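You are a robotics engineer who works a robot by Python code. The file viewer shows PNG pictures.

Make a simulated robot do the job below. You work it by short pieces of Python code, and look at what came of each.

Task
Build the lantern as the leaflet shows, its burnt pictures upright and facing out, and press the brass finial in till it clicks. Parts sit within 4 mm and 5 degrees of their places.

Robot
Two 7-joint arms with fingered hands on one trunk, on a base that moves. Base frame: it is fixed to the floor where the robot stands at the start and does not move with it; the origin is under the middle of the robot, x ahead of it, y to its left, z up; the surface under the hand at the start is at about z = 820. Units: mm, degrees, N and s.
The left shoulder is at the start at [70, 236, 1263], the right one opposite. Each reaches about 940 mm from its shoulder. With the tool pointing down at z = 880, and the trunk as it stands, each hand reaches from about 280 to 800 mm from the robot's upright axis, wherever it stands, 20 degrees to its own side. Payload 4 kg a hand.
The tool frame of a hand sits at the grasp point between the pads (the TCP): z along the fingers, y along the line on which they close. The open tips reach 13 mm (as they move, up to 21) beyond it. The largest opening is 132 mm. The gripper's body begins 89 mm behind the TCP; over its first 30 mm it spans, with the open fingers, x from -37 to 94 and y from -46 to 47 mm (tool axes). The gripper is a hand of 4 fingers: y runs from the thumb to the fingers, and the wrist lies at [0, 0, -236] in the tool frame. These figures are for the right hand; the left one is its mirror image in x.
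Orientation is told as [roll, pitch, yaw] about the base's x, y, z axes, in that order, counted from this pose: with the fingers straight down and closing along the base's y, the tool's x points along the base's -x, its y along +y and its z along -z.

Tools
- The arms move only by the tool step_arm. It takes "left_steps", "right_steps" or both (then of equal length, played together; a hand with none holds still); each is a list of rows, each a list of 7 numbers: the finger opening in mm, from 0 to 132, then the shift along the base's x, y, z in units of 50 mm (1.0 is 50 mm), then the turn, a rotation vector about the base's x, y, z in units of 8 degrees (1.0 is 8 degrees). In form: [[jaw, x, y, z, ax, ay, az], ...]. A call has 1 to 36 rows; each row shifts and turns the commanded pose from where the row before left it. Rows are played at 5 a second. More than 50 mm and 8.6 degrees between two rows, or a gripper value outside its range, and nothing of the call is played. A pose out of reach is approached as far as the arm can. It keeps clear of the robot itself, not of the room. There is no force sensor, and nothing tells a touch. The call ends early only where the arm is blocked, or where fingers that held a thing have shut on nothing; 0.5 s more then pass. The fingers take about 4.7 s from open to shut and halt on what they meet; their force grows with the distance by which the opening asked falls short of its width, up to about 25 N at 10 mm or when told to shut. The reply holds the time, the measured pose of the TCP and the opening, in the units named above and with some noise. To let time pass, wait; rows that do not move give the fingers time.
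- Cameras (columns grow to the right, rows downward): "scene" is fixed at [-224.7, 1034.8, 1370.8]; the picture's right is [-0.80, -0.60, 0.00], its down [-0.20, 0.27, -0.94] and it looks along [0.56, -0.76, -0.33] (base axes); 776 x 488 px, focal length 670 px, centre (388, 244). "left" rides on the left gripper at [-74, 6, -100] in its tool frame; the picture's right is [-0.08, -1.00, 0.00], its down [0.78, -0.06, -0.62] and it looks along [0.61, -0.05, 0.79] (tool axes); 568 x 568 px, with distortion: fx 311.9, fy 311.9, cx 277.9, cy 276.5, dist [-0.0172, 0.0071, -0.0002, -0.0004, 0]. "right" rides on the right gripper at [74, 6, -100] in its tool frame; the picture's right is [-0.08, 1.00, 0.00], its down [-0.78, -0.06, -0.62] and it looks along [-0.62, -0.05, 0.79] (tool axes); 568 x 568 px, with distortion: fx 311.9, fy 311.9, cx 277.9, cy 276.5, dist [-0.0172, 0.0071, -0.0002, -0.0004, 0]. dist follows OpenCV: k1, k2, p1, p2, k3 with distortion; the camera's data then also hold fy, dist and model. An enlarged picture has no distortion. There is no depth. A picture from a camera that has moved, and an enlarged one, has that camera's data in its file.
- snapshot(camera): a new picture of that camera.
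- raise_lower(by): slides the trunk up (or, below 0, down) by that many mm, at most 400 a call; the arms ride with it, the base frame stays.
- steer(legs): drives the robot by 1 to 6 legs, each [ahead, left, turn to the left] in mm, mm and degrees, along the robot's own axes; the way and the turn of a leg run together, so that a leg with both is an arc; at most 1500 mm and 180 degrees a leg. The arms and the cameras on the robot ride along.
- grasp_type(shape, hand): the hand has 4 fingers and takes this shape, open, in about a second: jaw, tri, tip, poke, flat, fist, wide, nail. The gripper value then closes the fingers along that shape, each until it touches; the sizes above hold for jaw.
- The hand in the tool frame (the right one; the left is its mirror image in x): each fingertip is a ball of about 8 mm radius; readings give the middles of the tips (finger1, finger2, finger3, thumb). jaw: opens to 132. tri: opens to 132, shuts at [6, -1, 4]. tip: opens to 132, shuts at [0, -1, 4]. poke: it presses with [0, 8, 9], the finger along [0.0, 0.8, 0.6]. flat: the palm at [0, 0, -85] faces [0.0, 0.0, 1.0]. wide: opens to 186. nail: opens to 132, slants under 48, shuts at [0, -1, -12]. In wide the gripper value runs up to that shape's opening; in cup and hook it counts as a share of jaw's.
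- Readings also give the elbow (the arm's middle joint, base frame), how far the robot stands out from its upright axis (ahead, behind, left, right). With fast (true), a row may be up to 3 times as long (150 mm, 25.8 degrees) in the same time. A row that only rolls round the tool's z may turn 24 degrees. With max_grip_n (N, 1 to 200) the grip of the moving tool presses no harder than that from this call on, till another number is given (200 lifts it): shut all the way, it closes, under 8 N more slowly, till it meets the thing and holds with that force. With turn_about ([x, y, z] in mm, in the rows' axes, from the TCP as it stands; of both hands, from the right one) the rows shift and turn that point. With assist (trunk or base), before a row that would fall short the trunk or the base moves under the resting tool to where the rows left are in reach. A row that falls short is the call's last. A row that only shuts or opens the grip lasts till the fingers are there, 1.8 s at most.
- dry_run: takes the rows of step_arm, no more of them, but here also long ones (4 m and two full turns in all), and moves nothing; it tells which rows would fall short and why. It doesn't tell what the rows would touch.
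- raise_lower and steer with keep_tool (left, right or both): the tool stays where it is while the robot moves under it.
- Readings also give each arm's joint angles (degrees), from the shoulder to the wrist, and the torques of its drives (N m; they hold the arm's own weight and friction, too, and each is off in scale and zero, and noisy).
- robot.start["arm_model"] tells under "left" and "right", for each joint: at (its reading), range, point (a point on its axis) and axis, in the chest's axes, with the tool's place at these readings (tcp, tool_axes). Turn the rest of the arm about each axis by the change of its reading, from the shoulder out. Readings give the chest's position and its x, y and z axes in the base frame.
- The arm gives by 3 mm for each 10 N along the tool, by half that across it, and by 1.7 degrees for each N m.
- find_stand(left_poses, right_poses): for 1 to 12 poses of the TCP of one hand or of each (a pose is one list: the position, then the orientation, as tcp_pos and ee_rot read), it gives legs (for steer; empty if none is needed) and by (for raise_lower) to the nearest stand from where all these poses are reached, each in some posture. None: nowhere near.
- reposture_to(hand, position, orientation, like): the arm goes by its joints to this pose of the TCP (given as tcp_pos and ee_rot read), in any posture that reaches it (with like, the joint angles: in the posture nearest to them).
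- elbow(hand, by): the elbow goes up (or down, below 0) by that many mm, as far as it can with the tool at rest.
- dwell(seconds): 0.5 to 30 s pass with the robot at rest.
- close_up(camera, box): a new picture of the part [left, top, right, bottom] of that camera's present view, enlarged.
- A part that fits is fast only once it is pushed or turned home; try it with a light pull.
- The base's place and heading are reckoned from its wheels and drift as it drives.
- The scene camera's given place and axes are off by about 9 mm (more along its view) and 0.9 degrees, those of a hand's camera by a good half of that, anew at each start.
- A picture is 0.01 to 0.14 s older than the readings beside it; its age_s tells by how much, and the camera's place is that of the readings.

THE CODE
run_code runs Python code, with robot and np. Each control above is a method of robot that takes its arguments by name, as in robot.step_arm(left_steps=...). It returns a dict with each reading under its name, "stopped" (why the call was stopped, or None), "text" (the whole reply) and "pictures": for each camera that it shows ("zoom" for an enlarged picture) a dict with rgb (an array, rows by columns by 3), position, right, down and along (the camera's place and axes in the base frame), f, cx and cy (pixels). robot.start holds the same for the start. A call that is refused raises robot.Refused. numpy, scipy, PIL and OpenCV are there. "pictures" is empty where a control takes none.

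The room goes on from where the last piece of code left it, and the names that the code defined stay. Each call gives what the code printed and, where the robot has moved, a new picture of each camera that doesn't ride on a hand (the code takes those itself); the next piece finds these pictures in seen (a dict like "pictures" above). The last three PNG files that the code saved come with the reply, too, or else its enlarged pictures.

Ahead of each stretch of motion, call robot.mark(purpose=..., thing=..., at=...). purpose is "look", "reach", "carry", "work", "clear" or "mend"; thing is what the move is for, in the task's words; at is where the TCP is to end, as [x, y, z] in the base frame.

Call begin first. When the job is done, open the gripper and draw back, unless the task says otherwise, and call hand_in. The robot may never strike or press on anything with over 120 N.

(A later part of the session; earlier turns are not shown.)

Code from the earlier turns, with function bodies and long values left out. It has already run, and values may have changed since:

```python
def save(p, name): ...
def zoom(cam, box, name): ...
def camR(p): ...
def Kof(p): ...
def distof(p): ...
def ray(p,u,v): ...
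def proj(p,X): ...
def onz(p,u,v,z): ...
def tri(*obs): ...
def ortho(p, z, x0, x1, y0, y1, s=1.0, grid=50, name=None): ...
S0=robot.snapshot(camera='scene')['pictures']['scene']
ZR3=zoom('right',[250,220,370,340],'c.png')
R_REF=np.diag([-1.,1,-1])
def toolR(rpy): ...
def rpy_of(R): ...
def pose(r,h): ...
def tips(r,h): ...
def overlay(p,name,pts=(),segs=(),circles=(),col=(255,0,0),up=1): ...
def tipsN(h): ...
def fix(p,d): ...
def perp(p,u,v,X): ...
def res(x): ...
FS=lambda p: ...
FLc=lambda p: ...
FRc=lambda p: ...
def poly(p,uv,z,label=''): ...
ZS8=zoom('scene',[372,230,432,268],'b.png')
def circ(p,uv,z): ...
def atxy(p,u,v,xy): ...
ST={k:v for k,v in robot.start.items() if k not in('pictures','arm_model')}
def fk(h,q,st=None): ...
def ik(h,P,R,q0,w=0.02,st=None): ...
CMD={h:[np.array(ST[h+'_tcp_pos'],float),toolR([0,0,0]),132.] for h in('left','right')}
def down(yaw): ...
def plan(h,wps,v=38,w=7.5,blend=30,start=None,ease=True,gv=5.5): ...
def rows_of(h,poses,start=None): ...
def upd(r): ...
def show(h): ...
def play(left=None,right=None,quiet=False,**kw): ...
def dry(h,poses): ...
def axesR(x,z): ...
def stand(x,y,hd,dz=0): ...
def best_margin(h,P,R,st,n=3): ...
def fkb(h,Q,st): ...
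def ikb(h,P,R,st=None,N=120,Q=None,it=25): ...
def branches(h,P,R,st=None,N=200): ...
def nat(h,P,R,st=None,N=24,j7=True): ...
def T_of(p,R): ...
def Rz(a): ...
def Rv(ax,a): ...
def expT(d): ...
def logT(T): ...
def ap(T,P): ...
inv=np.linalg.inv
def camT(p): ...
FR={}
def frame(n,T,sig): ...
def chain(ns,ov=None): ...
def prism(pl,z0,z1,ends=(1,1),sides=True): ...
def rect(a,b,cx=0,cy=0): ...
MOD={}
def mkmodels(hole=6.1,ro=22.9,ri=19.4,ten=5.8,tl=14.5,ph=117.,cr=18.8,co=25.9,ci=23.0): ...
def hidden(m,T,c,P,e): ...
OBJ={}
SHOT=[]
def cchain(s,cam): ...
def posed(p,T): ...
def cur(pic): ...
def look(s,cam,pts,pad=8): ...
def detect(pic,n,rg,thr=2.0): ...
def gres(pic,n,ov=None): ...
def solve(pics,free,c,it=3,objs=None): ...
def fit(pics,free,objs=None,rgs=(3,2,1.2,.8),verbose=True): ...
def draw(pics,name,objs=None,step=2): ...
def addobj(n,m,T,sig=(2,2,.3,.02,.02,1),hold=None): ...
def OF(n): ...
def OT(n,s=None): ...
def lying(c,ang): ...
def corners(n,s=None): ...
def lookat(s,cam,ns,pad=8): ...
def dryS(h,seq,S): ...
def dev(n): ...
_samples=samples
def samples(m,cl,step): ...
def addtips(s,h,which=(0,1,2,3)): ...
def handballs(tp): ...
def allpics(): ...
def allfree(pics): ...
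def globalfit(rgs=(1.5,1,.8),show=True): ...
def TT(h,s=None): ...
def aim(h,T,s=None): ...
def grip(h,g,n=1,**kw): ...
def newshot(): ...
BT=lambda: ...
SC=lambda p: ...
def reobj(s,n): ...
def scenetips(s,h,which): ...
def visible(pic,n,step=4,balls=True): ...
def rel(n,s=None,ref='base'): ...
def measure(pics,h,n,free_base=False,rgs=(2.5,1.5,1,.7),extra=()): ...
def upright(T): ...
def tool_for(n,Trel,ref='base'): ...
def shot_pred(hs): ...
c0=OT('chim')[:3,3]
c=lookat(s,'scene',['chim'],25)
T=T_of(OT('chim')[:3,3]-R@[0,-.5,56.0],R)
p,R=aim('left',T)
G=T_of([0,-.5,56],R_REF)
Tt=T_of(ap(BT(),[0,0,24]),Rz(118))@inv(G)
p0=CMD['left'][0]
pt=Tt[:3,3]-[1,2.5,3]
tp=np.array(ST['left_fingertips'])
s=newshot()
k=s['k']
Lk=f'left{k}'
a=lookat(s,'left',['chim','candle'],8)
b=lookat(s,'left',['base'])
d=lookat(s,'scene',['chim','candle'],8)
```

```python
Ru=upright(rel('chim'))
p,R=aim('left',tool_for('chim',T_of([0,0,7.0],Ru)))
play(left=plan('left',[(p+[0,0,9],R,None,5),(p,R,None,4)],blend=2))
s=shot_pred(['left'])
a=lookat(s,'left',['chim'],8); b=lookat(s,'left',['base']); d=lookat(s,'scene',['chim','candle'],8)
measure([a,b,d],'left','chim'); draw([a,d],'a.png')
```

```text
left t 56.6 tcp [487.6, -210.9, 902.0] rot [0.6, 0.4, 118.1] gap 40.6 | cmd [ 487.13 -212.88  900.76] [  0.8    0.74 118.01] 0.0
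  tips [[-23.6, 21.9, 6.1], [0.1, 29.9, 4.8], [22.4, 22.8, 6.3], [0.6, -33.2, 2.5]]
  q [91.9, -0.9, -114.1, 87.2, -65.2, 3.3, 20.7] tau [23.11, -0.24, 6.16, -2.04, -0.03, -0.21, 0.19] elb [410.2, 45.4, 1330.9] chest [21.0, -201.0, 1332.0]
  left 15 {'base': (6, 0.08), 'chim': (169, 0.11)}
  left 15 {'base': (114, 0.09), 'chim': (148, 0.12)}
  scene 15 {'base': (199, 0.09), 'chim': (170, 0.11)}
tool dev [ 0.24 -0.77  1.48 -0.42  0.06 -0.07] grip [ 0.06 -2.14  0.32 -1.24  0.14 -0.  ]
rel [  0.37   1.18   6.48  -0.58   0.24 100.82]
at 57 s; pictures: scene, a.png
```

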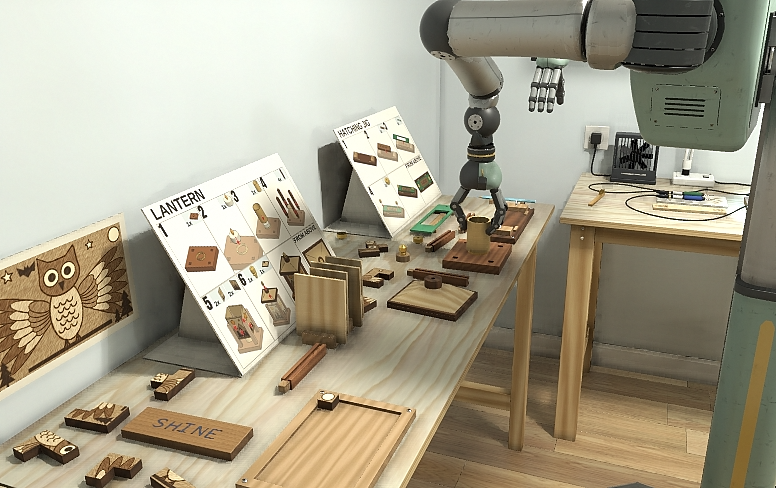

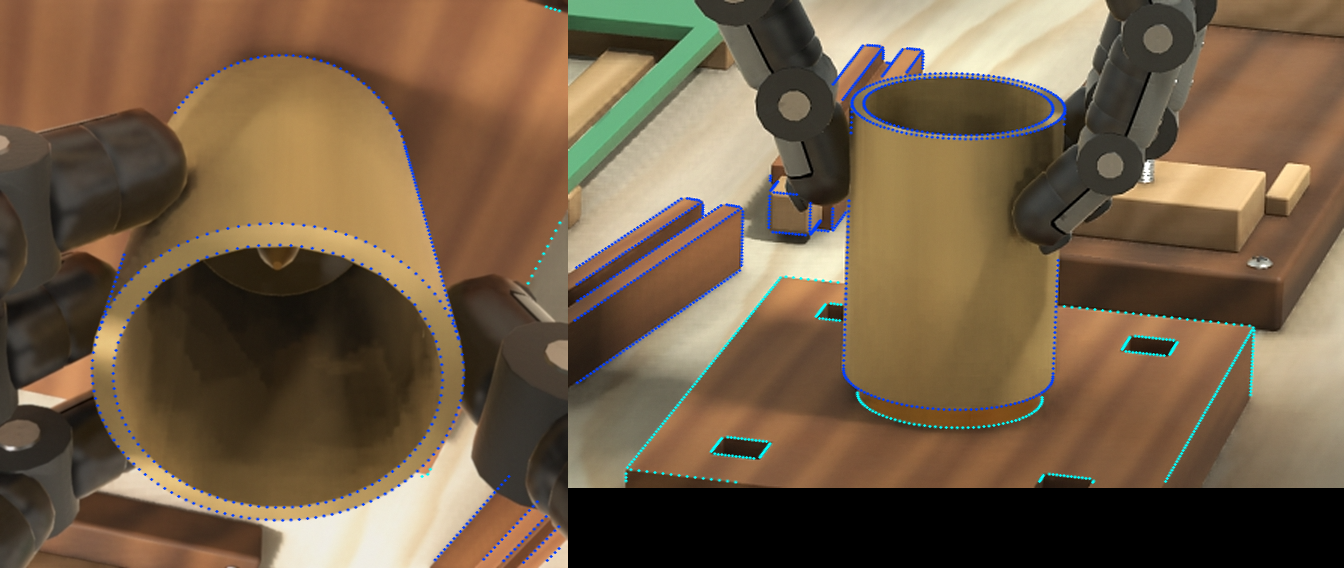

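```python
Rr=rel('chim')[:3,:3]
p,R=aim('left',tool_for('chim',T_of([0,0,6.0],Rr)))
play(left=[(p,R,0),(p-[0,0,1.5],R,0),(p-[0,0,3.5],R,0),(p-[0,0,5.5],R,0),(p-[0,0,7.5],R,0)])
s=shot_pred([])
a=lookat(s,'left',['chim'],8); b=lookat(s,'left',['base']); d=lookat(s,'scene',['chim','candle'],8)
measure([a,b,d],'left','chim',rgs=(4,3,2,1,.7)); draw([a,d],'a.png')
```

```text
left t 58.0 tcp [487.2, -211.1, 895.1] rot [0.6, 0.5, 118.0] gap 40.5 | cmd [ 487.13 -214.11  892.78] [  0.8    0.74 118.01] 0
  tips [[-23.6, 21.9, 6.1], [-0.5, 31.7, 4.3], [22.4, 22.8, 6.3], [0.6, -33.2, 2.5]]
  q [91.2, -1.4, -114.5, 86.3, -64.8, 2.9, 20.3] tau [20.94, -0.86, 5.19, -2.58, 0.15, -0.19, 0.11] elb [408.8, 39.5, 1325.4] chest [19.9, -200.3, 1331.8]
  left 16 {'base': (8, 0.05), 'chim': (146, 0.1)}
  left 16 {'base': (118, 0.11), 'chim': (141, 0.11)}
  scene 16 {'base': (201, 0.08), 'chim': (139, 0.21)}
tool dev [ 0.43 -0.38  1.45 -0.2  -0.03 -0.09] grip [ 1.05 -1.89  0.86 -1.25 -0.76 -0.  ]
rel [ -0.66   0.76   0.32  -0.07  -0.57 100.77]
at 58 s; pictures: scene, a.png
```

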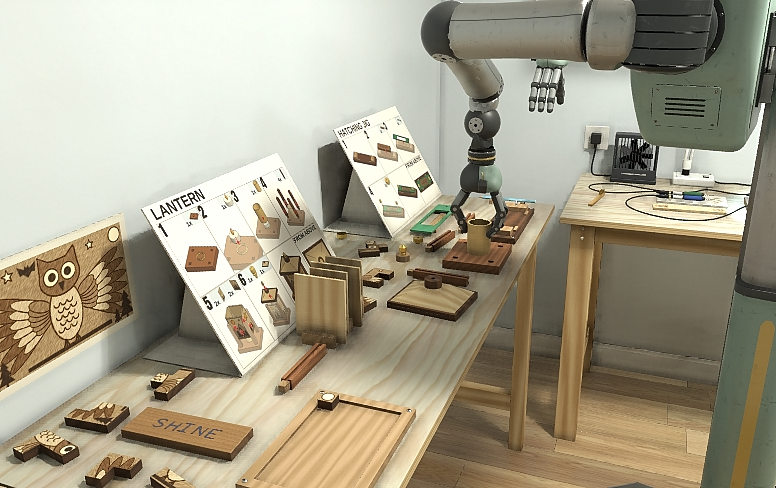

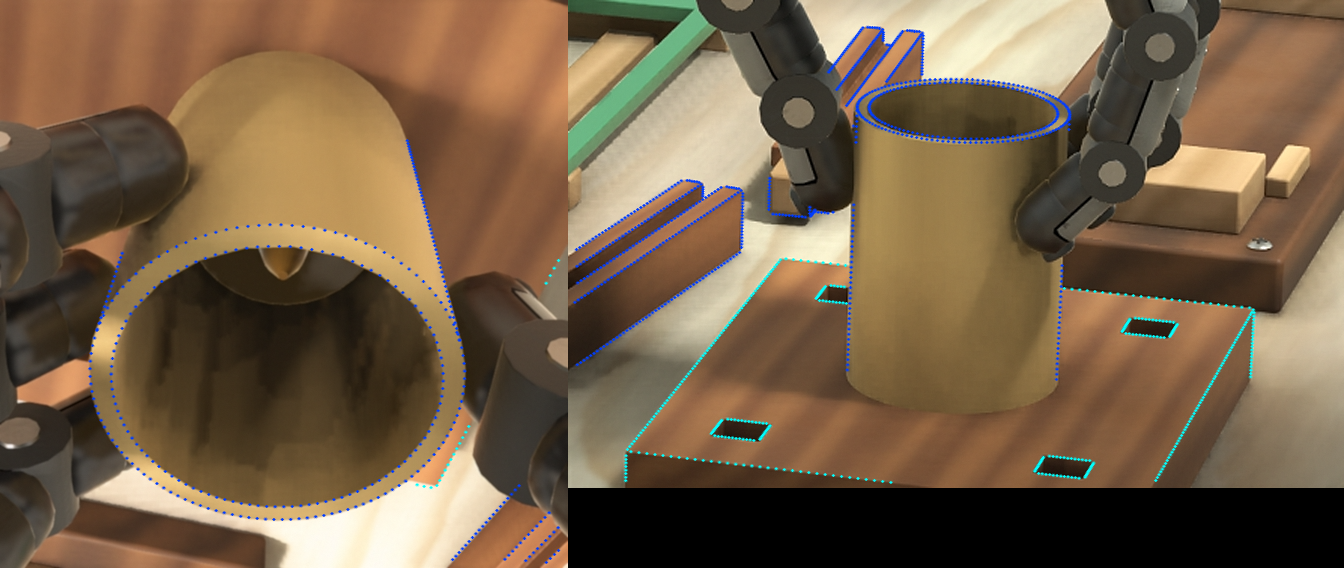

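```python
def inpost(n,X): return ap(inv(OT(n)),X)
print('nut',inpost('C',onz(SC(ZS8),596,100,832)), atxy(SC(ZS8),596,170,onz(SC(ZS8),596,100,832)[:2]))
print('base corner',inpost('C',ap(BT(),[62.5,-75,0])))
R0c=lambda p: posed(p,chain(['right0','mright']))
for uv in[(0,186),(300,88),(568,4)]: print('jig',inpost('D',onz(R0c(ZR3),*uv,838)))
for uv in[(0,516),(300,433),(568,362)]: print('green',inpost('D',onz(R0c(ZR3),*uv,838)))
for uv in[(48,463),(80,457)]: print('foot',inpost('D',onz(R0c(ZR3),*uv,820)))
def postgrip(h,zp,roll=3,off=0,ht=15.0,camtop=True):
    # tool pose in the post frame
    sx=1 if (h=='right')==camtop else -1
    R=axesR([0,0,sx],[-1,0,0])@Rv([1,0,0],-roll)
    return T_of(np.array([ht-9,0,zp])-R[:,1]*off,R)
TC=OT('C')@postgrip('right',88.5,3,2); print(TC[:3,3],rpy_of(TC[:3,:3]),ap(TC,[[0,17,5],[0,-18,3]]))
hov=TC[:3,3]+[0,0,90]
m,q1,pt=nat('right',hov,TC[:3,:3],None,80); print(m,q1)
q0=np.array(ST['right_joint angles'])
for t in np.linspace(0,1,9):
    p_,R_,pts=fk('right',q0+(q1-q0)*t); print(p_.round(),R_[:,2],pts[3].round())
```

```text
nut [  3.33 -55.5   45.07] (0.1, 817.9)
base corner [11.11 44.51 66.59]
jig [  9.16  60.43 108.69]
jig [ 9.16 57.4  26.58]
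jig [  9.16  53.98 -40.37]
green [  9.15 -53.04 164.95]
green [  9.15 -56.25  66.16]
green [  9.15 -60.08 -14.27]
foot [ -8.85 -53.98 149.49]
foot [ -8.85 -55.6  138.89]
[ 621.51 -279.94  834.56] [ 3.   -0.01 97.53] [[ 604.42 -282.2   830.46]
 [ 639.18 -277.6   830.62]]
21.701320583045998 [  97.7    16.21 -124.24   74.45  -62.3    17.93  -32.18]
[ 501. -579. 1130.] [ 0.  0. -1.] [ 241. -693. 1514.]
[ 486. -637. 1094.] [ 0.05  0.17 -0.98] [ 188. -743. 1454.]
[ 476. -633. 1027.] [ 0.08  0.37 -0.93] [ 168. -767. 1374.]
[ 482. -569.  958.] [ 0.04  0.53 -0.84] [ 188. -764. 1293.]
[ 495. -468.  911.] [-0.05  0.64 -0.77] [ 241. -734. 1234.]
[ 505. -364.  888.] [-0.18  0.64 -0.75] [ 313. -682. 1211.]
[ 516. -290.  880.] [-0.27  0.52 -0.81] [ 384. -615. 1229.]
[ 549. -262.  886.] [-0.25  0.29 -0.93] [ 435. -540. 1283.]
[ 622. -280.  925.] [-0.05 -0.01 -1.  ] [ 455. -463. 1360.]
at 58 s; pictures: none, as the robot has not moved
```

```python
Tch=OT('chim')
p0=CMD['left'][0]
robot.mark(purpose='clear',thing='chimney',at=[float(x) for x in p0+[0,0,60]])
grip('left',64,quiet=True)
addobj('chim','chim',Tch,(1,1,1,1,1,.1))
TA=OT('A')@postgrip('left',42,3,0,camtop=False); print(TA[:3,3],rpy_of(TA[:3,:3]))
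robot.mark(purpose='reach',thing='post',at=[float(x) for x in TA[:3,3]])
play(left=plan('left',[(p0+[0,0,75],None,64,20),((440,60,990),None,46),((400,300,975),None,36),(TA[:3,3]+[-1,-2,100],TA[:3,:3],34),(TA[:3,3]+[-1,-2,45],None,34,20)],blend=40))
robot.mark(purpose='reach',thing='post',at=[float(x) for x in TC[:3,3]])
hov=np.array([610,-320,1040.]); m,q1,pt=nat('right',hov,TC[:3,:3],None,80); print(m,q1)
r=robot.reposture_to(hand='right',position=hov.tolist(),orientation=[float(x) for x in rpy_of(TC[:3,:3])],like=[float(x) for x in q1]); upd(r); print(r['stopped'])
CMD['right'][0],CMD['right'][1]=hov,TC[:3,:3]; show('right')
```

```text
[459.49 391.78 834.75] [  3.    -0.01 106.66]
left t 65.9 tcp [458.0, 392.1, 881.7] rot [3.1, 0.0, 106.7] gap 35.5 | cmd [458.49 389.78 879.75] [  3.    -0.01 106.66] 34.0
  tips [[-22.6, 25.3, 4.5], [0.7, 25.3, 4.2], [23.2, 24.9, 4.6], [-0.1, -26.2, 3.1]]
  q [93.7, 61.7, -124.6, 72.5, -62.8, 11.9, -66.5] tau [19.2, -1.03, 5.26, -3.3, -0.3, -0.21, 0.2] elb [219.8, 354.4, 1329.0] chest [19.8, -197.7, 1332.4]
18.99071924853692 [ 114.41   23.31 -128.01   87.33  -64.72   26.18  -30.27]
None
right t 72.1 tcp [611.0, -319.8, 1040.3] rot [3.1, -0.1, 97.3] gap 131.8 | cmd [ 610. -320. 1040.] [ 3.   -0.01 97.53] 132.0
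  tips [[22.5, 74.5, 4.6], [0.4, 74.0, 4.8], [-23.0, 74.0, 4.1], [0.5, -75.3, 4.5]]
  q [113.9, 24.4, -126.1, 88.4, -66.2, 24.9, -30.0] tau [23.53, -1.86, 8.09, -2.33, -0.06, 0.03, 0.0] elb [427.2, -514.3, 1447.7] chest [20.8, -197.0, 1332.9]
at 72 s; pictures: scene
```

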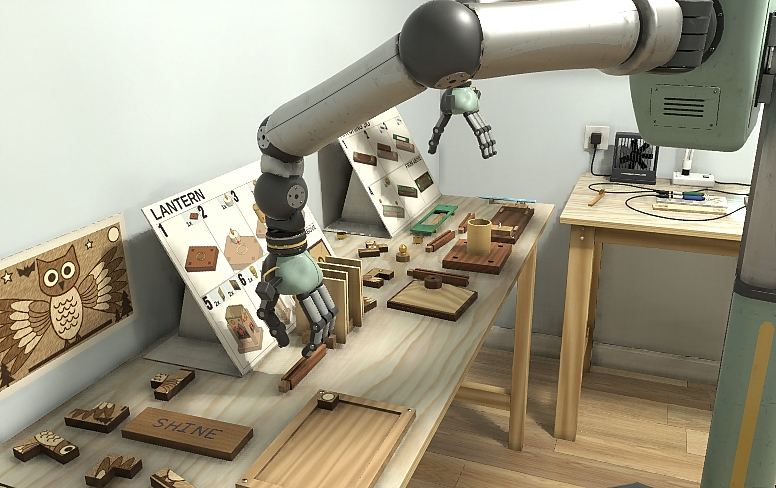

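```python
s=newshot(); Rk=f"right{s['k']}"; Lk=f"left{s['k']}"
addobj('base','base',BT(),(1,1,.05,.01,.01,.5)); reobj(s,'base')
c=lookat(s,'scene',['base','chim']); fit([c],[OF('base'),OF('chim')],objs=['base','chim'],rgs=(2,1,.7)); print('base',dev(OF('base')),logT(rel('chim')))
P=[lookat(s,'right',ns) for ns in(['base','chim'],['C'],['holder','finial'],['B'])]
fit(P,[Rk],objs=['base','C','B','chim'],rgs=(5,4,3,2,1)); print(dev(Rk)); draw(P[:3],'a.png')
P=[lookat(s,'left',ns) for ns in(['A'],['P4'])]; fit(P,[Lk],objs=['A'],rgs=(4,3,2,1)); print(dev(Lk)); draw(P,'c.png')
play(right=plan('right',[(TC[:3,3]+[0,0,45],None,29)],gv=6))
s=newshot(); Rk=f"right{s['k']}"
P=[lookat(s,'right',ns) for ns in(['base','chim'],['C'],['holder','finial'],['D'])]
fit(P,[Rk],objs=['base','C','D','chim'],rgs=(5,4,3,2,1)); print(dev(Rk))
f=addtips(s,'right'); scenetips(s,'right',(2,3)); d=look(s,'scene',tips(ST,'right'),25)
draw([f,d],'b.png')
```

```text
scene 17 {'base': (237, 0.05), 'chim': (165, 0.12)}
base [ 0.17 -0.39  0.    0.    0.    0.02] [ -1.02   1.58   0.57  -0.16   0.33 100.75]
  right 17 {'base': (221, 0.19), 'chim': (104, 0.35)}
  right 17 {'base': (46, 0.13), 'C': (235, 0.18)}
  right 17 {}
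  right 17 {'base': (57, 0.26), 'B': (276, 0.16), 'chim': (29, 0.26)}
[ 3.22 -0.25  1.09  0.01 -0.25  0.11]
  left 17 {'A': (183, 0.15)}
  left 17 {}
[ 1.46  0.78 -0.16 -0.01 -0.   -0.18]
right t 76.4 tcp [621.8, -281.1, 881.0] rot [3.1, -0.1, 97.3] gap 31.6 | cmd [ 621.51 -279.94  879.56] [ 3.   -0.01 97.53] 29.0
  tips [[23.7, 23.5, 5.2], [0.0, 23.9, 5.0], [-22.9, 24.5, 4.2], [0.5, -22.3, 2.4]]
  q [93.7, 15.2, -126.6, 72.3, -58.1, 16.2, -31.9] tau [24.99, -0.03, 7.46, -1.56, 0.08, -0.09, 0.01] elb [456.9, -457.9, 1338.3] chest [21.0, -196.7, 1333.0]
  right 18 {'base': (32, 0.24), 'C': (136, 0.1)}
  right 18 {'C': (189, 0.09)}
  right 18 {}
  right 18 {'C': (142, 0.1), 'D': (44, 0.13)}
[ 3.78 -1.29 -1.04  0.11 -0.1  -0.05]
at 76 s; pictures: scene, a.png, c.png, b.png
```

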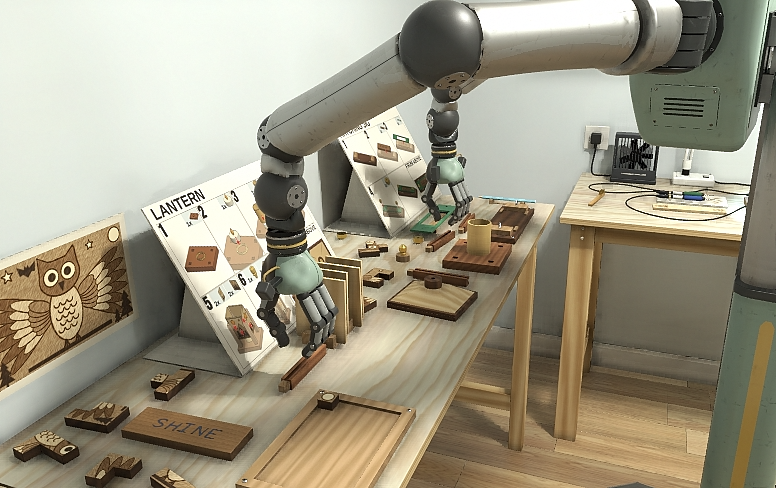

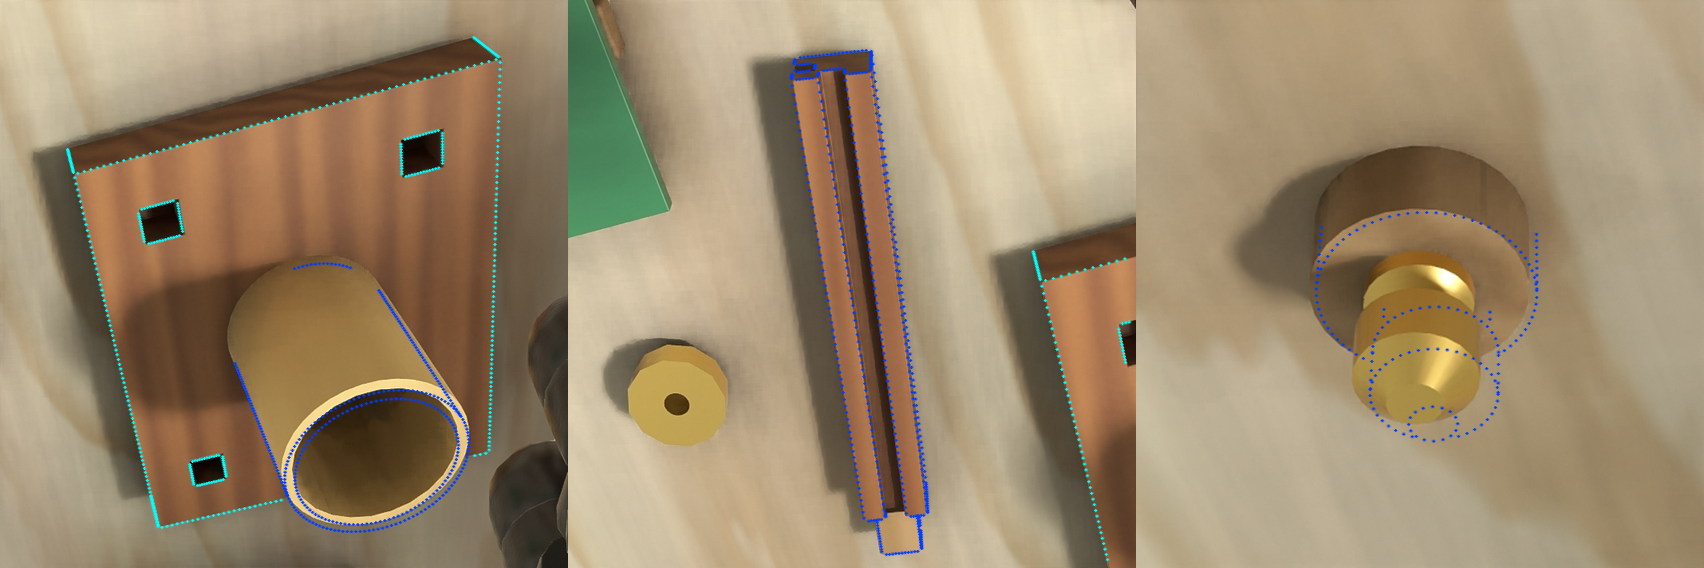

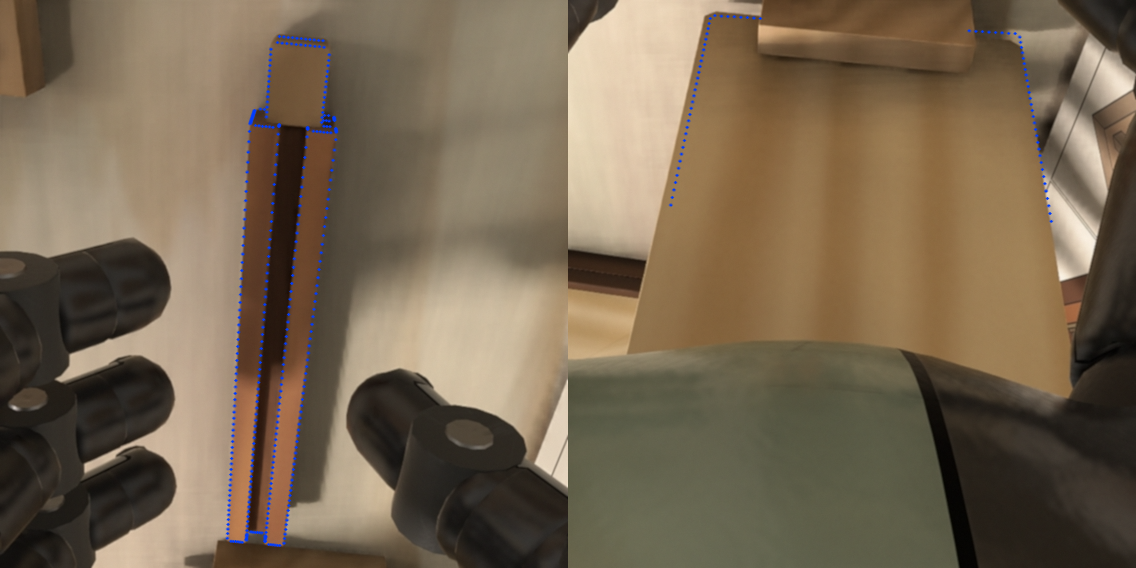

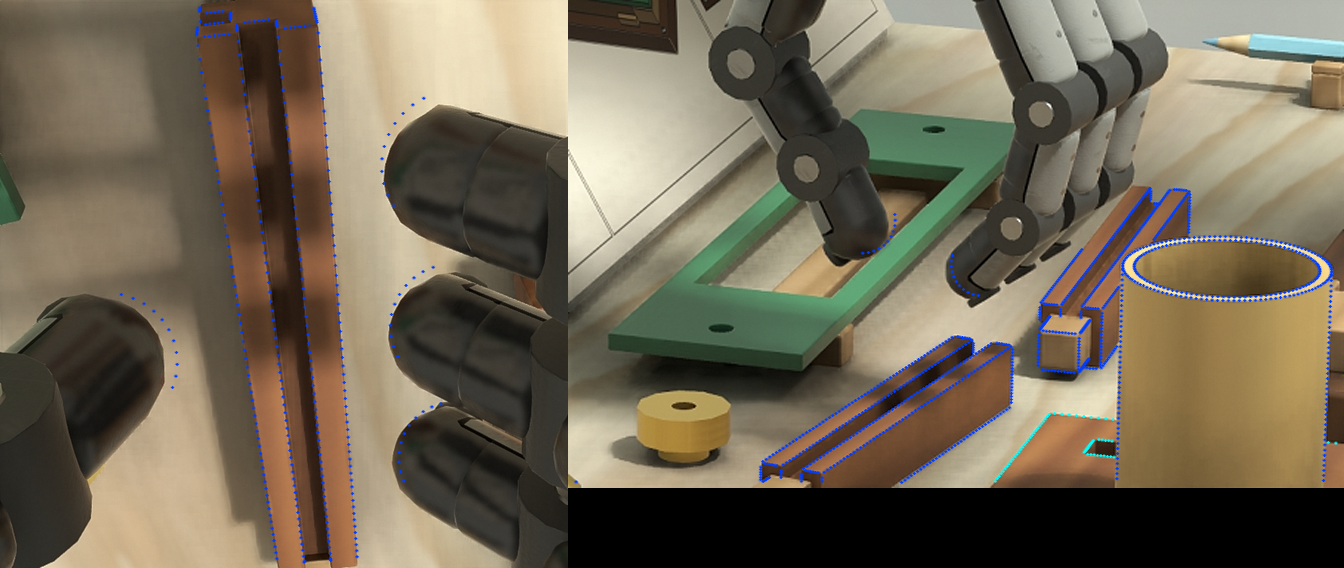

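```python
mkmodels(ph=116,ten=5.95,tl=14.7)
s17=SHOT[17]
FR[OF('chim')]['T']=BT()@T_of([0,0,0],np.eye(3)); FR[OF('chim')]['T0']=FR[OF('chim')]['T'].copy(); FR[OF('chim')]['sig']=np.array([1,1,.5,.2,.2,.1])
FR[OF('finial')]['T']=FR[OF('holder')]['T']@T_of([0.5,-0.5,14],np.eye(3)); FR[OF('finial')]['T0']=FR[OF('finial')]['T'].copy(); FR[OF('finial')]['sig'][2]=1
fit([p for p in s17['pics'] if p['cam']!='left'],[OF('chim'),OF('finial'),OF('holder')],objs=['chim','finial','holder'],rgs=(1.5,1))
for s_ in SHOT:
    for p in s_['pics']:
        p['skip']=[n for n,(m,oc) in s_['obj'].items() if len(oc)>1]
        for n in p['skip']: p['G'].pop(n,None)
detect(f,'tipsright',2.2); detect(d,'tipsSright',2.5)
P=allpics(); solve(P,allfree(P),1.5,it=5)
globalfit(show=False)
for n in['scene','mleft','mright','right0','right1','right17','right18','left17','base#0','base#1']: print(n,dev(n))
print(logT(inv(FR['base#0']['T'])@FR['base#1']['T']),logT(rel('chim')))
draw([f,d],'b.png')
print(logT(inv(TT('right'))@OT('C')@postgrip('right',88.5,3,2)))
```

```text
scene 17 {'chim': (165, 0.17)}
  right 17 {'chim': (161, 0.22)}
  right 17 {}
  right 17 {'finial': (52, 0.12), 'holder': (37, 0.06)}
  right 17 {'chim': (47, 0.11)}
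scene [ 0.53  0.59  3.69 -0.   -0.   -0.05]
mleft [ 2.36  5.44 -3.67 -0.17 -0.19  0.17]
mright [ 3.56 -1.12  2.61 -0.25  0.09  0.25]
right0 [-0.85  0.76  0.33  0.02  0.13  0.09]
right1 [-1.39  0.08  0.45  0.01  0.16  0.12]
right17 [ 1.48 -0.93  2.47 -0.08 -0.22  0.09]
right18 [ 1.35 -1.55 -0.02  0.05 -0.05  0.03]
left17 [ 2.62 -0.02  0.37  0.   -0.04 -0.17]
base#0 [ 0.08  0.87 -0.11  0.02  0.03  0.03]
base#1 [ 0.06 -0.13  0.    0.    0.    0.03]
[ 0.23 -0.6  -0.1  -0.02 -0.01  0.02] [-0.4  -0.99 -0.25 -0.13  0.02 -0.01]
[-0.67 -2.31 45.36  0.05  0.05 -0.11]
at 76 s; pictures: b.png
```

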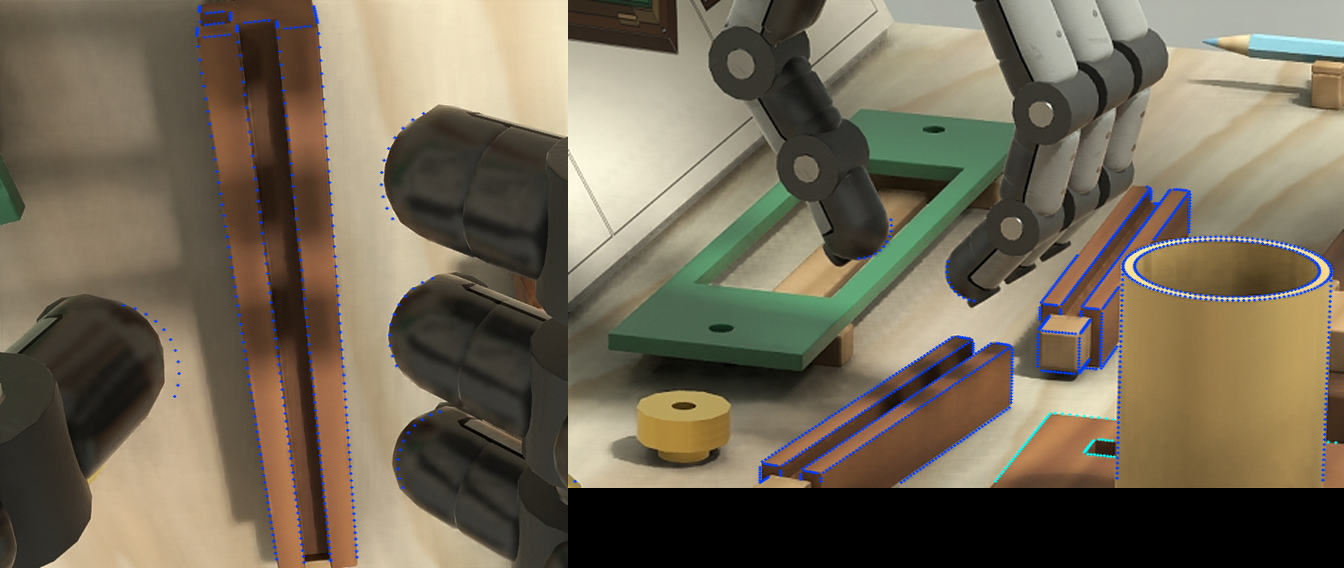

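```python
U=BT()[:3,0]; V=BT()[:3,1]
def onplane(p,u,v,X0,n): o,d=ray(p,u,v); return o+d*((X0-o)@n)/(d@n)
STATIC={}
for nm,bl,tl,tr in(('leaf1',(241,377),(139,208),(275,153)),('leaf2',(391,235),(333,129),(395,107))):
    p=SC(S0); BL=onz(p,*bl,821); TL_=onplane(p,*tl,BL,V); TR_=onz(p,*tr,TL_[2]); up=(TL_-BL); L=np.linalg.norm(up); up/=L; x=-V; print(nm,BL,TL_,TR_)
    STATIC[nm]=(dict(box=[((0,0,0),(np.linalg.norm(TR_-TL_),60,L))],cyl=[]),T_of(BL,axesR(x,up)))
STATIC['table']=(dict(box=[((-95,-480,-50),(400,1400,-20))],cyl=[]),BT().copy())
STATIC['jig']=(dict(box=[((-9,55,-45),(22,150,245))],cyl=[]),OT('D').copy())
STATIC['green']=(dict(box=[((-9,-118,-45),(10,-55,205))],cyl=[]),OT('D').copy())
def sdist(m,T,P):
    L=ap(inv(T),P); d=np.full(len(P),1e9)
    for lo,hi in m['box']:
        q=np.maximum(np.array(lo)-L,L-np.array(hi)); d=np.minimum(d,np.linalg.norm(np.maximum(q,0),axis=1)+np.minimum(q.max(1),0))
    for r,z0,z1 in m['cyl']:
        q=np.c_[np.hypot(L[:,0],L[:,1])-r,np.maximum(z0-L[:,2],L[:,2]-z1)]; d=np.minimum(d,np.linalg.norm(np.maximum(q,0),axis=1)+np.minimum(q.max(1),0))
    return d
def bodyballs(h,tp):
    B=handballs(tp); B[:64,3]=np.minimum(B[:64,3]-1.2,11.5); sx=1 if h=='right' else -1
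    return np.vstack([B,[(sx*80,6,-108,19),(sx*55,6,-112,12),(0,0,-236,48)]])
def jawtips(g): return [[23,g/2+8.3,5],[0,g/2+8.3,5],[-23,g/2+8.3,5],[0,-g/2-9,3.5]]
def clear(h,poses,held=None,tp=None,skip=(),lim=30,other=True,extra={}):
    s=SHOT[-1]; out={}; O={n:(MOD[m],chain(oc)) for n,(m,oc) in s['obj'].items() if n in OBJ and n!=held and n not in skip}; O.update(STATIC); O.update(extra)
    h2='left' if h=='right' else 'right'; B2=bodyballs(h2,ST[h2+'_fingertips']); W2=ap(T_of(*CMD[h2][:2]),B2[:,:3])
    for i,(p,R,g) in enumerate(poses):
        B=bodyballs(h,tp if tp is not None else ST[h+'_fingertips'] if held else jawtips(g)); T=T_of(p,R); sets=[('hand',ap(T,B[:,:3]),B[:,3])]
        if held: Q=_samples(MOD[OBJ[held][0]],np.array([500.,0,0]),6)[0]; sets.append(('held',ap(T@FR[OF(held)]['T'],Q),np.zeros(len(Q))))
        for nm,W,rad in sets:
            ds={n:(sdist(m,To,W)-rad).min() for n,(m,To) in O.items()}
            if other: ds['otherhand']=(np.linalg.norm(W[:,None]-W2,axis=2)-rad[:,None]-B2[:,3]).min()
            for n,d_ in ds.items():
                if d_<out.get((nm,n),(lim,))[0]: out[(nm,n)]=(round(float(d_),1),i)
    print('clear',len(poses),out)
HL={'FL':(40,52,-90),'FR':(40,-52,180),'NR':(-40,-52,90),'NL':(-40,52,0)}
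def holeT(k,z=0): a,b,y=HL[k]; return T_of([a,b,z],Rz(y))
Gc=postgrip('right',88.5,3,2); TC=OT('C')@Gc; p,R=aim('right',TC)
P1=plan('right',[(p,R,None,12)]); clear('right',P1,skip=['C'])
Th=BT()@holeT('FL',28)@Gc; print(Th[:3,3])
P2=plan('right',[(p+[0,0,20],None,None,10),(p+[0,0,70],None,None,25),(Th[:3,3]+[10,0,35],Th[:3,:3],None),(Th[:3,3],None,None,15)],start=(p,R,20),w=7)
clear('right',P2,skip=['C']); r=dry('right',P1+P2)
```

```text
leaf1 [530.42 450.19 821.  ] [ 675.48  495.32 1083.15] [ 798.78   98.78 1083.15]
leaf2 [ 754.95 -232.97  821.  ] [ 897.24 -188.7  1080.91] [ 993.97 -571.14 1080.91]
clear 6 {('hand', 'green'): (4.7, 5), ('hand', 'base'): (0.6, 5), ('hand', 'table'): (1.1, 5), ('hand', 'D'): (25.4, 5), ('hand', 'jig'): (23.1, 5)}
[ 513.32 -156.    956.27]
clear 33 {('hand', 'base'): (4.9, 0), ('hand', 'D'): (24.8, 0), ('hand', 'table'): (4.8, 0), ('hand', 'jig'): (26.4, 0), ('hand', 'green'): (6.0, 0), ('hand', 'chim'): (21.3, 32)}
Traceback (most recent call last):
  File "code51", line 40, in <module>
    clear('right',P2,skip=['C']); r=dry('right',P1+P2)
                                    ~~~^^^^^^^^^^^^^^^
  File "code14", line 70, in dry
    r=robot.dry_run(**{h+'_steps':rows_of(h,poses)}); print(r['text']); return r
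Refused: the rows must be a list of 1 to 36 entries
at 76 s; pictures: none, as the robot has not moved
```

```python
def dry(h,poses):
    i=np.unique(np.linspace(0,len(poses)-1,min(36,len(poses))).round().astype(int)); r=robot.dry_run(**{h+'_steps':rows_of(h,[poses[j] for j in i])}); t=r['text'].split('\n')[0]; print(t); return t.startswith('every')
assert dry('right',P1+P2)
play(right=P1,quiet=True)
grip('right',0,max_grip_n=8)
s=shot_pred(['right'])
a=look(s,'right',tips(ST,'right'),25); c=look(s,'scene',tips(ST,'right'),25)
draw([a,c],'a.png',objs=['C','base']); s['pics']=[]
```

```text
right hand would fall short: row 15, 16, 17, 18, 19, 20, 21, 22, 23, 24, 25, 26, 27, 28, 29, 30, 31, 32, 33, 34, 35, 36 (row 15: joint 3 at its end (1 is at the shoulder); short by 5.0 mm and 5.0 degrees; another posture of the arm reaches the last pose; with assist the robot looks for a place from which the rows are in reach)
Traceback (most recent call last):
  File "code52", line 4, in <module>
    assert dry('right',P1+P2)
           ~~~^^^^^^^^^^^^^^^
AssertionError
at 76 s; pictures: scene
```

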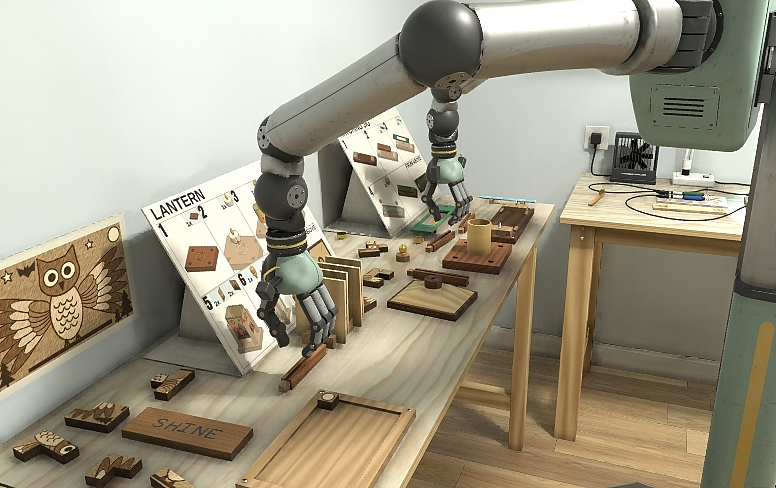

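```python
def jpath(h,q0,P1_,R1_,q1=None,n=6):
    if q1 is None: m,q1,_=nat(h,P1_,R1_,None,120)
    return [fk(h,q0+(q1-q0)*t)[:2] for t in np.linspace(0,1,n+1)],q1
q0=ik('right',p+[0,0,70],R,ST['right_joint angles'])[0]; print(q0)
Q,m,pt=ikb('right',Th[:3,3],Th[:3,:3],None,200)
for q,mm in sorted(zip(Q.round().tolist(),m.round()),key=lambda a:a[0][0])[::1]:
    if mm>5: print(q,mm)
```

```text
[  96.05   15.66 -125.99   73.54  -59.65   17.37  -31.99]
[36.0, 25.0, -42.0, 59.0, -77.0, 43.0, 87.0] 7.0
[37.0, 27.0, -46.0, 61.0, -73.0, 46.0, 90.0] 11.0
[39.0, 31.0, -56.0, 66.0, -61.0, 51.0, 99.0] 23.0
[39.0, 31.0, -55.0, 66.0, -61.0, 51.0, 98.0] 23.0
[39.0, 30.0, -53.0, 64.0, -65.0, 50.0, 96.0] 19.0
[40.0, 32.0, -58.0, 67.0, -57.0, 53.0, 101.0] 27.0
[42.0, 34.0, -63.0, 69.0, -51.0, 55.0, 106.0] 33.0
[42.0, 34.0, -63.0, 69.0, -51.0, 55.0, 106.0] 33.0
[43.0, 35.0, -66.0, 70.0, -46.0, 56.0, 109.0] 38.0
[44.0, 36.0, -70.0, 71.0, -40.0, 57.0, 113.0] 44.0
[44.0, 36.0, -70.0, 71.0, -40.0, 57.0, 113.0] 44.0
[45.0, 36.0, -71.0, 72.0, -39.0, 57.0, 114.0] 45.0
[47.0, 37.0, -77.0, 73.0, -30.0, 59.0, 120.0] 52.0
[48.0, 38.0, -80.0, 74.0, -25.0, 59.0, 124.0] 48.0
[48.0, 38.0, -80.0, 74.0, -25.0, 59.0, 124.0] 48.0
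[48.0, 38.0, -81.0, 74.0, -24.0, 59.0, 124.0] 48.0
[48.0, 38.0, -81.0, 74.0, -24.0, 59.0, 124.0] 48.0
[49.0, 38.0, -82.0, 74.0, -22.0, 59.0, 125.0] 47.0
[49.0, 38.0, -83.0, 74.0, -21.0, 60.0, 127.0] 45.0
[50.0, 38.0, -84.0, 74.0, -20.0, 60.0, 127.0] 45.0
[50.0, 39.0, -86.0, 75.0, -17.0, 60.0, 129.0] 43.0
[51.0, 39.0, -86.0, 75.0, -16.0, 60.0, 130.0] 42.0
[54.0, 39.0, -94.0, 75.0, -5.0, 60.0, 137.0] 35.0
[55.0, 39.0, -97.0, 75.0, 0.0, 60.0, 141.0] 31.0
[55.0, 39.0, -97.0, 75.0, 1.0, 60.0, 141.0] 31.0
[56.0, 39.0, -99.0, 75.0, 3.0, 60.0, 142.0] 30.0
[57.0, 39.0, -101.0, 75.0, 6.0, 60.0, 145.0] 27.0
[58.0, 38.0, -103.0, 75.0, 10.0, 60.0, 147.0] 25.0
[59.0, 38.0, -105.0, 75.0, 13.0, 60.0, 149.0] 23.0
[59.0, 38.0, -106.0, 75.0, 14.0, 60.0, 150.0] 22.0
[59.0, 38.0, -107.0, 75.0, 15.0, 60.0, 151.0] 21.0
[60.0, 37.0, -110.0, 74.0, 21.0, 60.0, 154.0] 18.0
[61.0, 37.0, -113.0, 74.0, 25.0, 59.0, 157.0] 15.0
[62.0, 36.0, -114.0, 74.0, 27.0, 59.0, 158.0] 14.0
[62.0, 36.0, -116.0, 73.0, 29.0, 59.0, 160.0] 12.0
[63.0, 35.0, -118.0, 73.0, 33.0, 58.0, 163.0] 9.0
[64.0, 35.0, -119.0, 72.0, 35.0, 58.0, 164.0] 8.0
[64.0, 35.0, -119.0, 72.0, 35.0, 58.0, 164.0] 8.0
at 76 s; pictures: none, as the robot has not moved
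```

```python
q1=ik('right',Th[:3,3]+[0,0,25],Th[:3,:3],[42,34,-63,69,-51,55,106])[0]
JP,_=jpath('right',q0,None,None,q1,8)
for a_,b_ in JP: print(a_.round(),'z',b_[:,2],'x',b_[:,0])
A_=p+[0,0,70]; B_=Th[:3,3]+[0,0,25]
for lift in (30,):
  for mix in (0,0.5,1):
    W=[(p+[0,0,20],None,None,10),(A_,None,None,25)]+[((1-mix)*(A_+(B_-A_)*t+[0,0,lift*4*t*(1-t)])+mix*jp[0],jp[1],None) for t,jp in list(zip(np.linspace(0,1,9),JP))[1:-1]]+[(B_,Th[:3,:3],None),(Th[:3,3],None,None,15)]
    P2=plan('right',W,start=(p,R,20),w=7.5,blend=10); print(mix,len(P2)); dry('right',P1+P2)
```

```text
[ 621. -279.  904.] z [-0.05 -0.01 -1.  ] x [ 0.13 -0.99  0.  ]
[ 573. -226.  885.] z [-0.2   0.18 -0.96] x [-0.21 -0.97 -0.13]
[ 533. -181.  881.] z [-0.32  0.35 -0.88] x [-0.54 -0.83 -0.13]
[ 505. -146.  890.] z [-0.4   0.51 -0.76] x [-0.79 -0.62  0.  ]
[ 488. -122.  907.] z [-0.45  0.66 -0.61] x [-0.89 -0.39  0.24]
[ 483. -111.  927.] z [-0.45  0.77 -0.45] x [-0.84 -0.18  0.52]
[ 488. -113.  948.] z [-0.41  0.87 -0.29] x [-0.64 -0.05  0.77]
[ 499. -128.  966.] z [-0.34  0.93 -0.14] x [-0.34  0.01  0.94]
[ 513. -156.  981.] z [-0.25  0.97 -0.  ] x [0. 0. 1.]
0 32
every row is in reach
0.5 32
every row is in reach
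1 32
every row is in reach
at 76 s; pictures: scene
```

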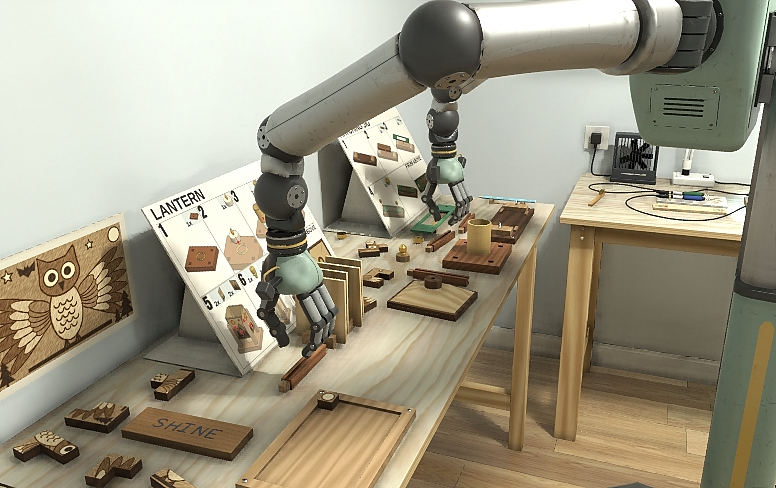

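```python
def turnpath(JP,A_,B_,RB,lift=30,g0=None,g1=None):
    ts=np.linspace(0,1,len(JP)); return [(A_+(B_-A_)*t+[0,0,lift*4*t*(1-t)],jp[1],None if g0 is None else g0+(g1-g0)*t) for t,jp in list(zip(ts,JP))[1:-1]]+[(B_,RB,g1)]
play(right=P1,quiet=True)
grip('right',0,max_grip_n=8)
s=shot_pred(['right'])
a=look(s,'right',tips(ST,'right'),25); c=look(s,'scene',tips(ST,'right'),25)
draw([a,c],'a.png',objs=['C','base']); s['pics']=[]
```

```text
right t 79.7 tcp [621.8, -279.1, 833.8] rot [2.8, 0.1, 97.7] gap 15.1 | cmd [ 621.32 -279.23  834.14] [ 2.95  0.04 97.65] 0
  tips [[23.0, 13.9, 5.6], [-0.7, 13.8, 4.6], [-22.6, 14.3, 5.5], [0.0, -16.7, 2.9]]
  q [87.2, 13.7, -124.8, 65.8, -57.6, 13.3, -35.8] tau [22.52, -0.28, 6.16, -0.16, -0.28, 0.25, -0.02] elb [457.7, -448.8, 1298.4] chest [20.9, -196.5, 1332.4]
at 80 s; pictures: scene, a.png
```

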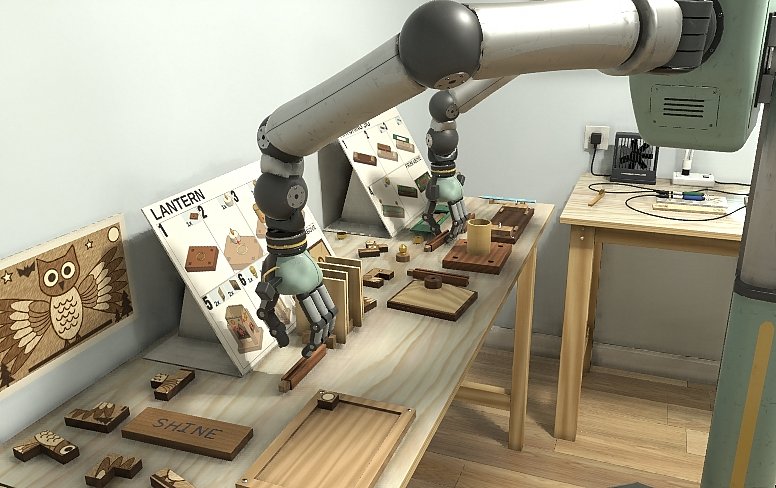

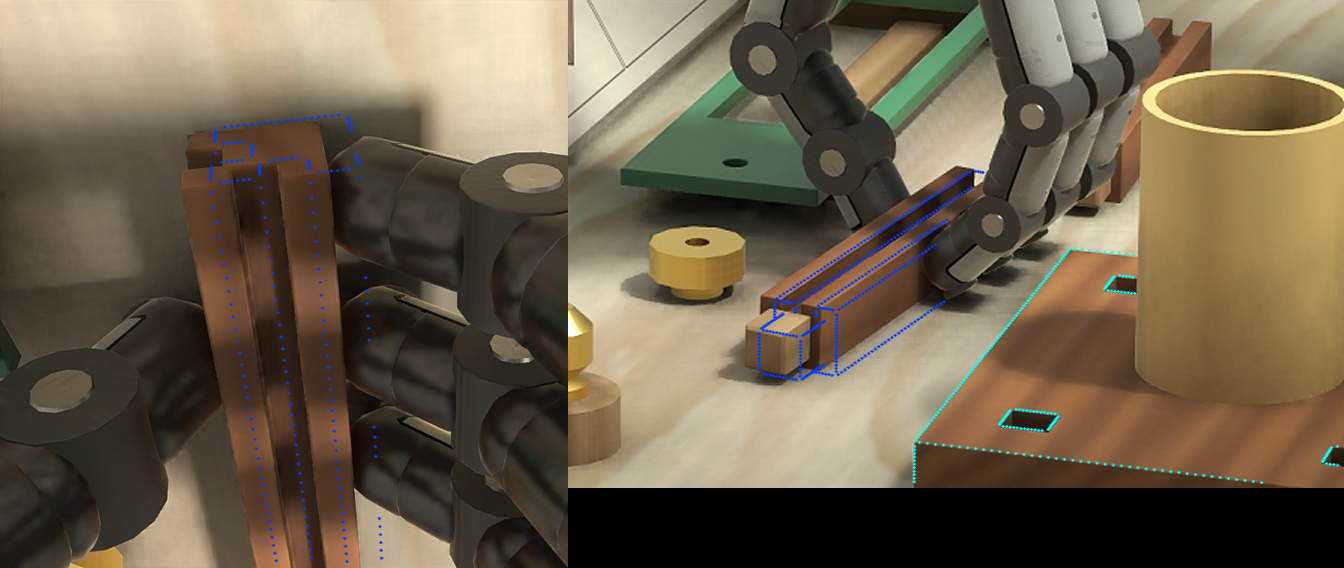

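```python
Gc=postgrip('right',88.5,3,-1.3,14.3); addobj('C','post',inv(Gc),(4,4,3,3,3,5),'right')
Th=BT()@holeT('FL',30)@Gc
robot.mark(purpose='carry',thing='post',at=[float(x) for x in Th[:3,3]-[0,0,30]])
p=CMD['right'][0]; A_=p+[0,0,70]; B_=Th[:3,3]+[0,0,25]
P2=plan('right',[(p+[0,0,20],None,None,10),(A_,None,None,25)]+turnpath(JP,A_,B_,Th[:3,:3],20)+[(Th[:3,3],None,None,15)],w=7,blend=14)
clear('right',P2,held='C'); assert dry('right',P2)
play(right=P2)
def postshots(h,n,pred=False):
    s=shot_pred([h] if pred else []); T=OT(n)
    return [lookat(s,h,[n],10),lookat(s,h,['base']),look(s,h,ap(T,[[0,0,-25],[0,0,20]]),18),lookat(s,'scene',[n],12),look(s,'scene',ap(T,[[0,0,-25],[0,0,20]]),18),lookat(s,'scene',['base'])]
PP=postshots('right','C'); draw(PP[:3],'a.png'); draw(PP[3:5],'b.png')
```

```text
clear 34 {('hand', 'base'): (6.8, 0), ('hand', 'D'): (23.9, 0), ('hand', 'table'): (4.4, 0), ('hand', 'jig'): (29.0, 0), ('hand', 'green'): (6.6, 0), ('held', 'D'): (24.0, 0), ('held', 'table'): (3.4, 0), ('held', 'green'): (23.9, 0), ('held', 'chim'): (27.7, 30), ('hand', 'chim'): (22.9, 33), ('held', 'base'): (15.3, 33)}
every row is in reach
right t 86.9 tcp [516.1, -155.0, 957.1] rot [175.2, 89.9, 99.6] gap 14.1 | cmd [ 516.32 -154.51  958.27] [ -66.45   89.99 -142.17] 0.0
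  tips [[23.1, 13.6, 6.8], [-0.3, 14.7, 6.2], [-22.4, 15.2, 4.9], [0.0, -16.7, 2.9]]
  q [38.4, 29.2, -51.3, 64.3, -66.2, 49.1, 95.2] tau [19.13, 2.54, 7.58, 6.37, 0.33, 0.96, -0.01] elb [334.1, -551.8, 1099.2] chest [20.4, -197.3, 1333.0]
at 87 s; pictures: scene, a.png, b.png
```

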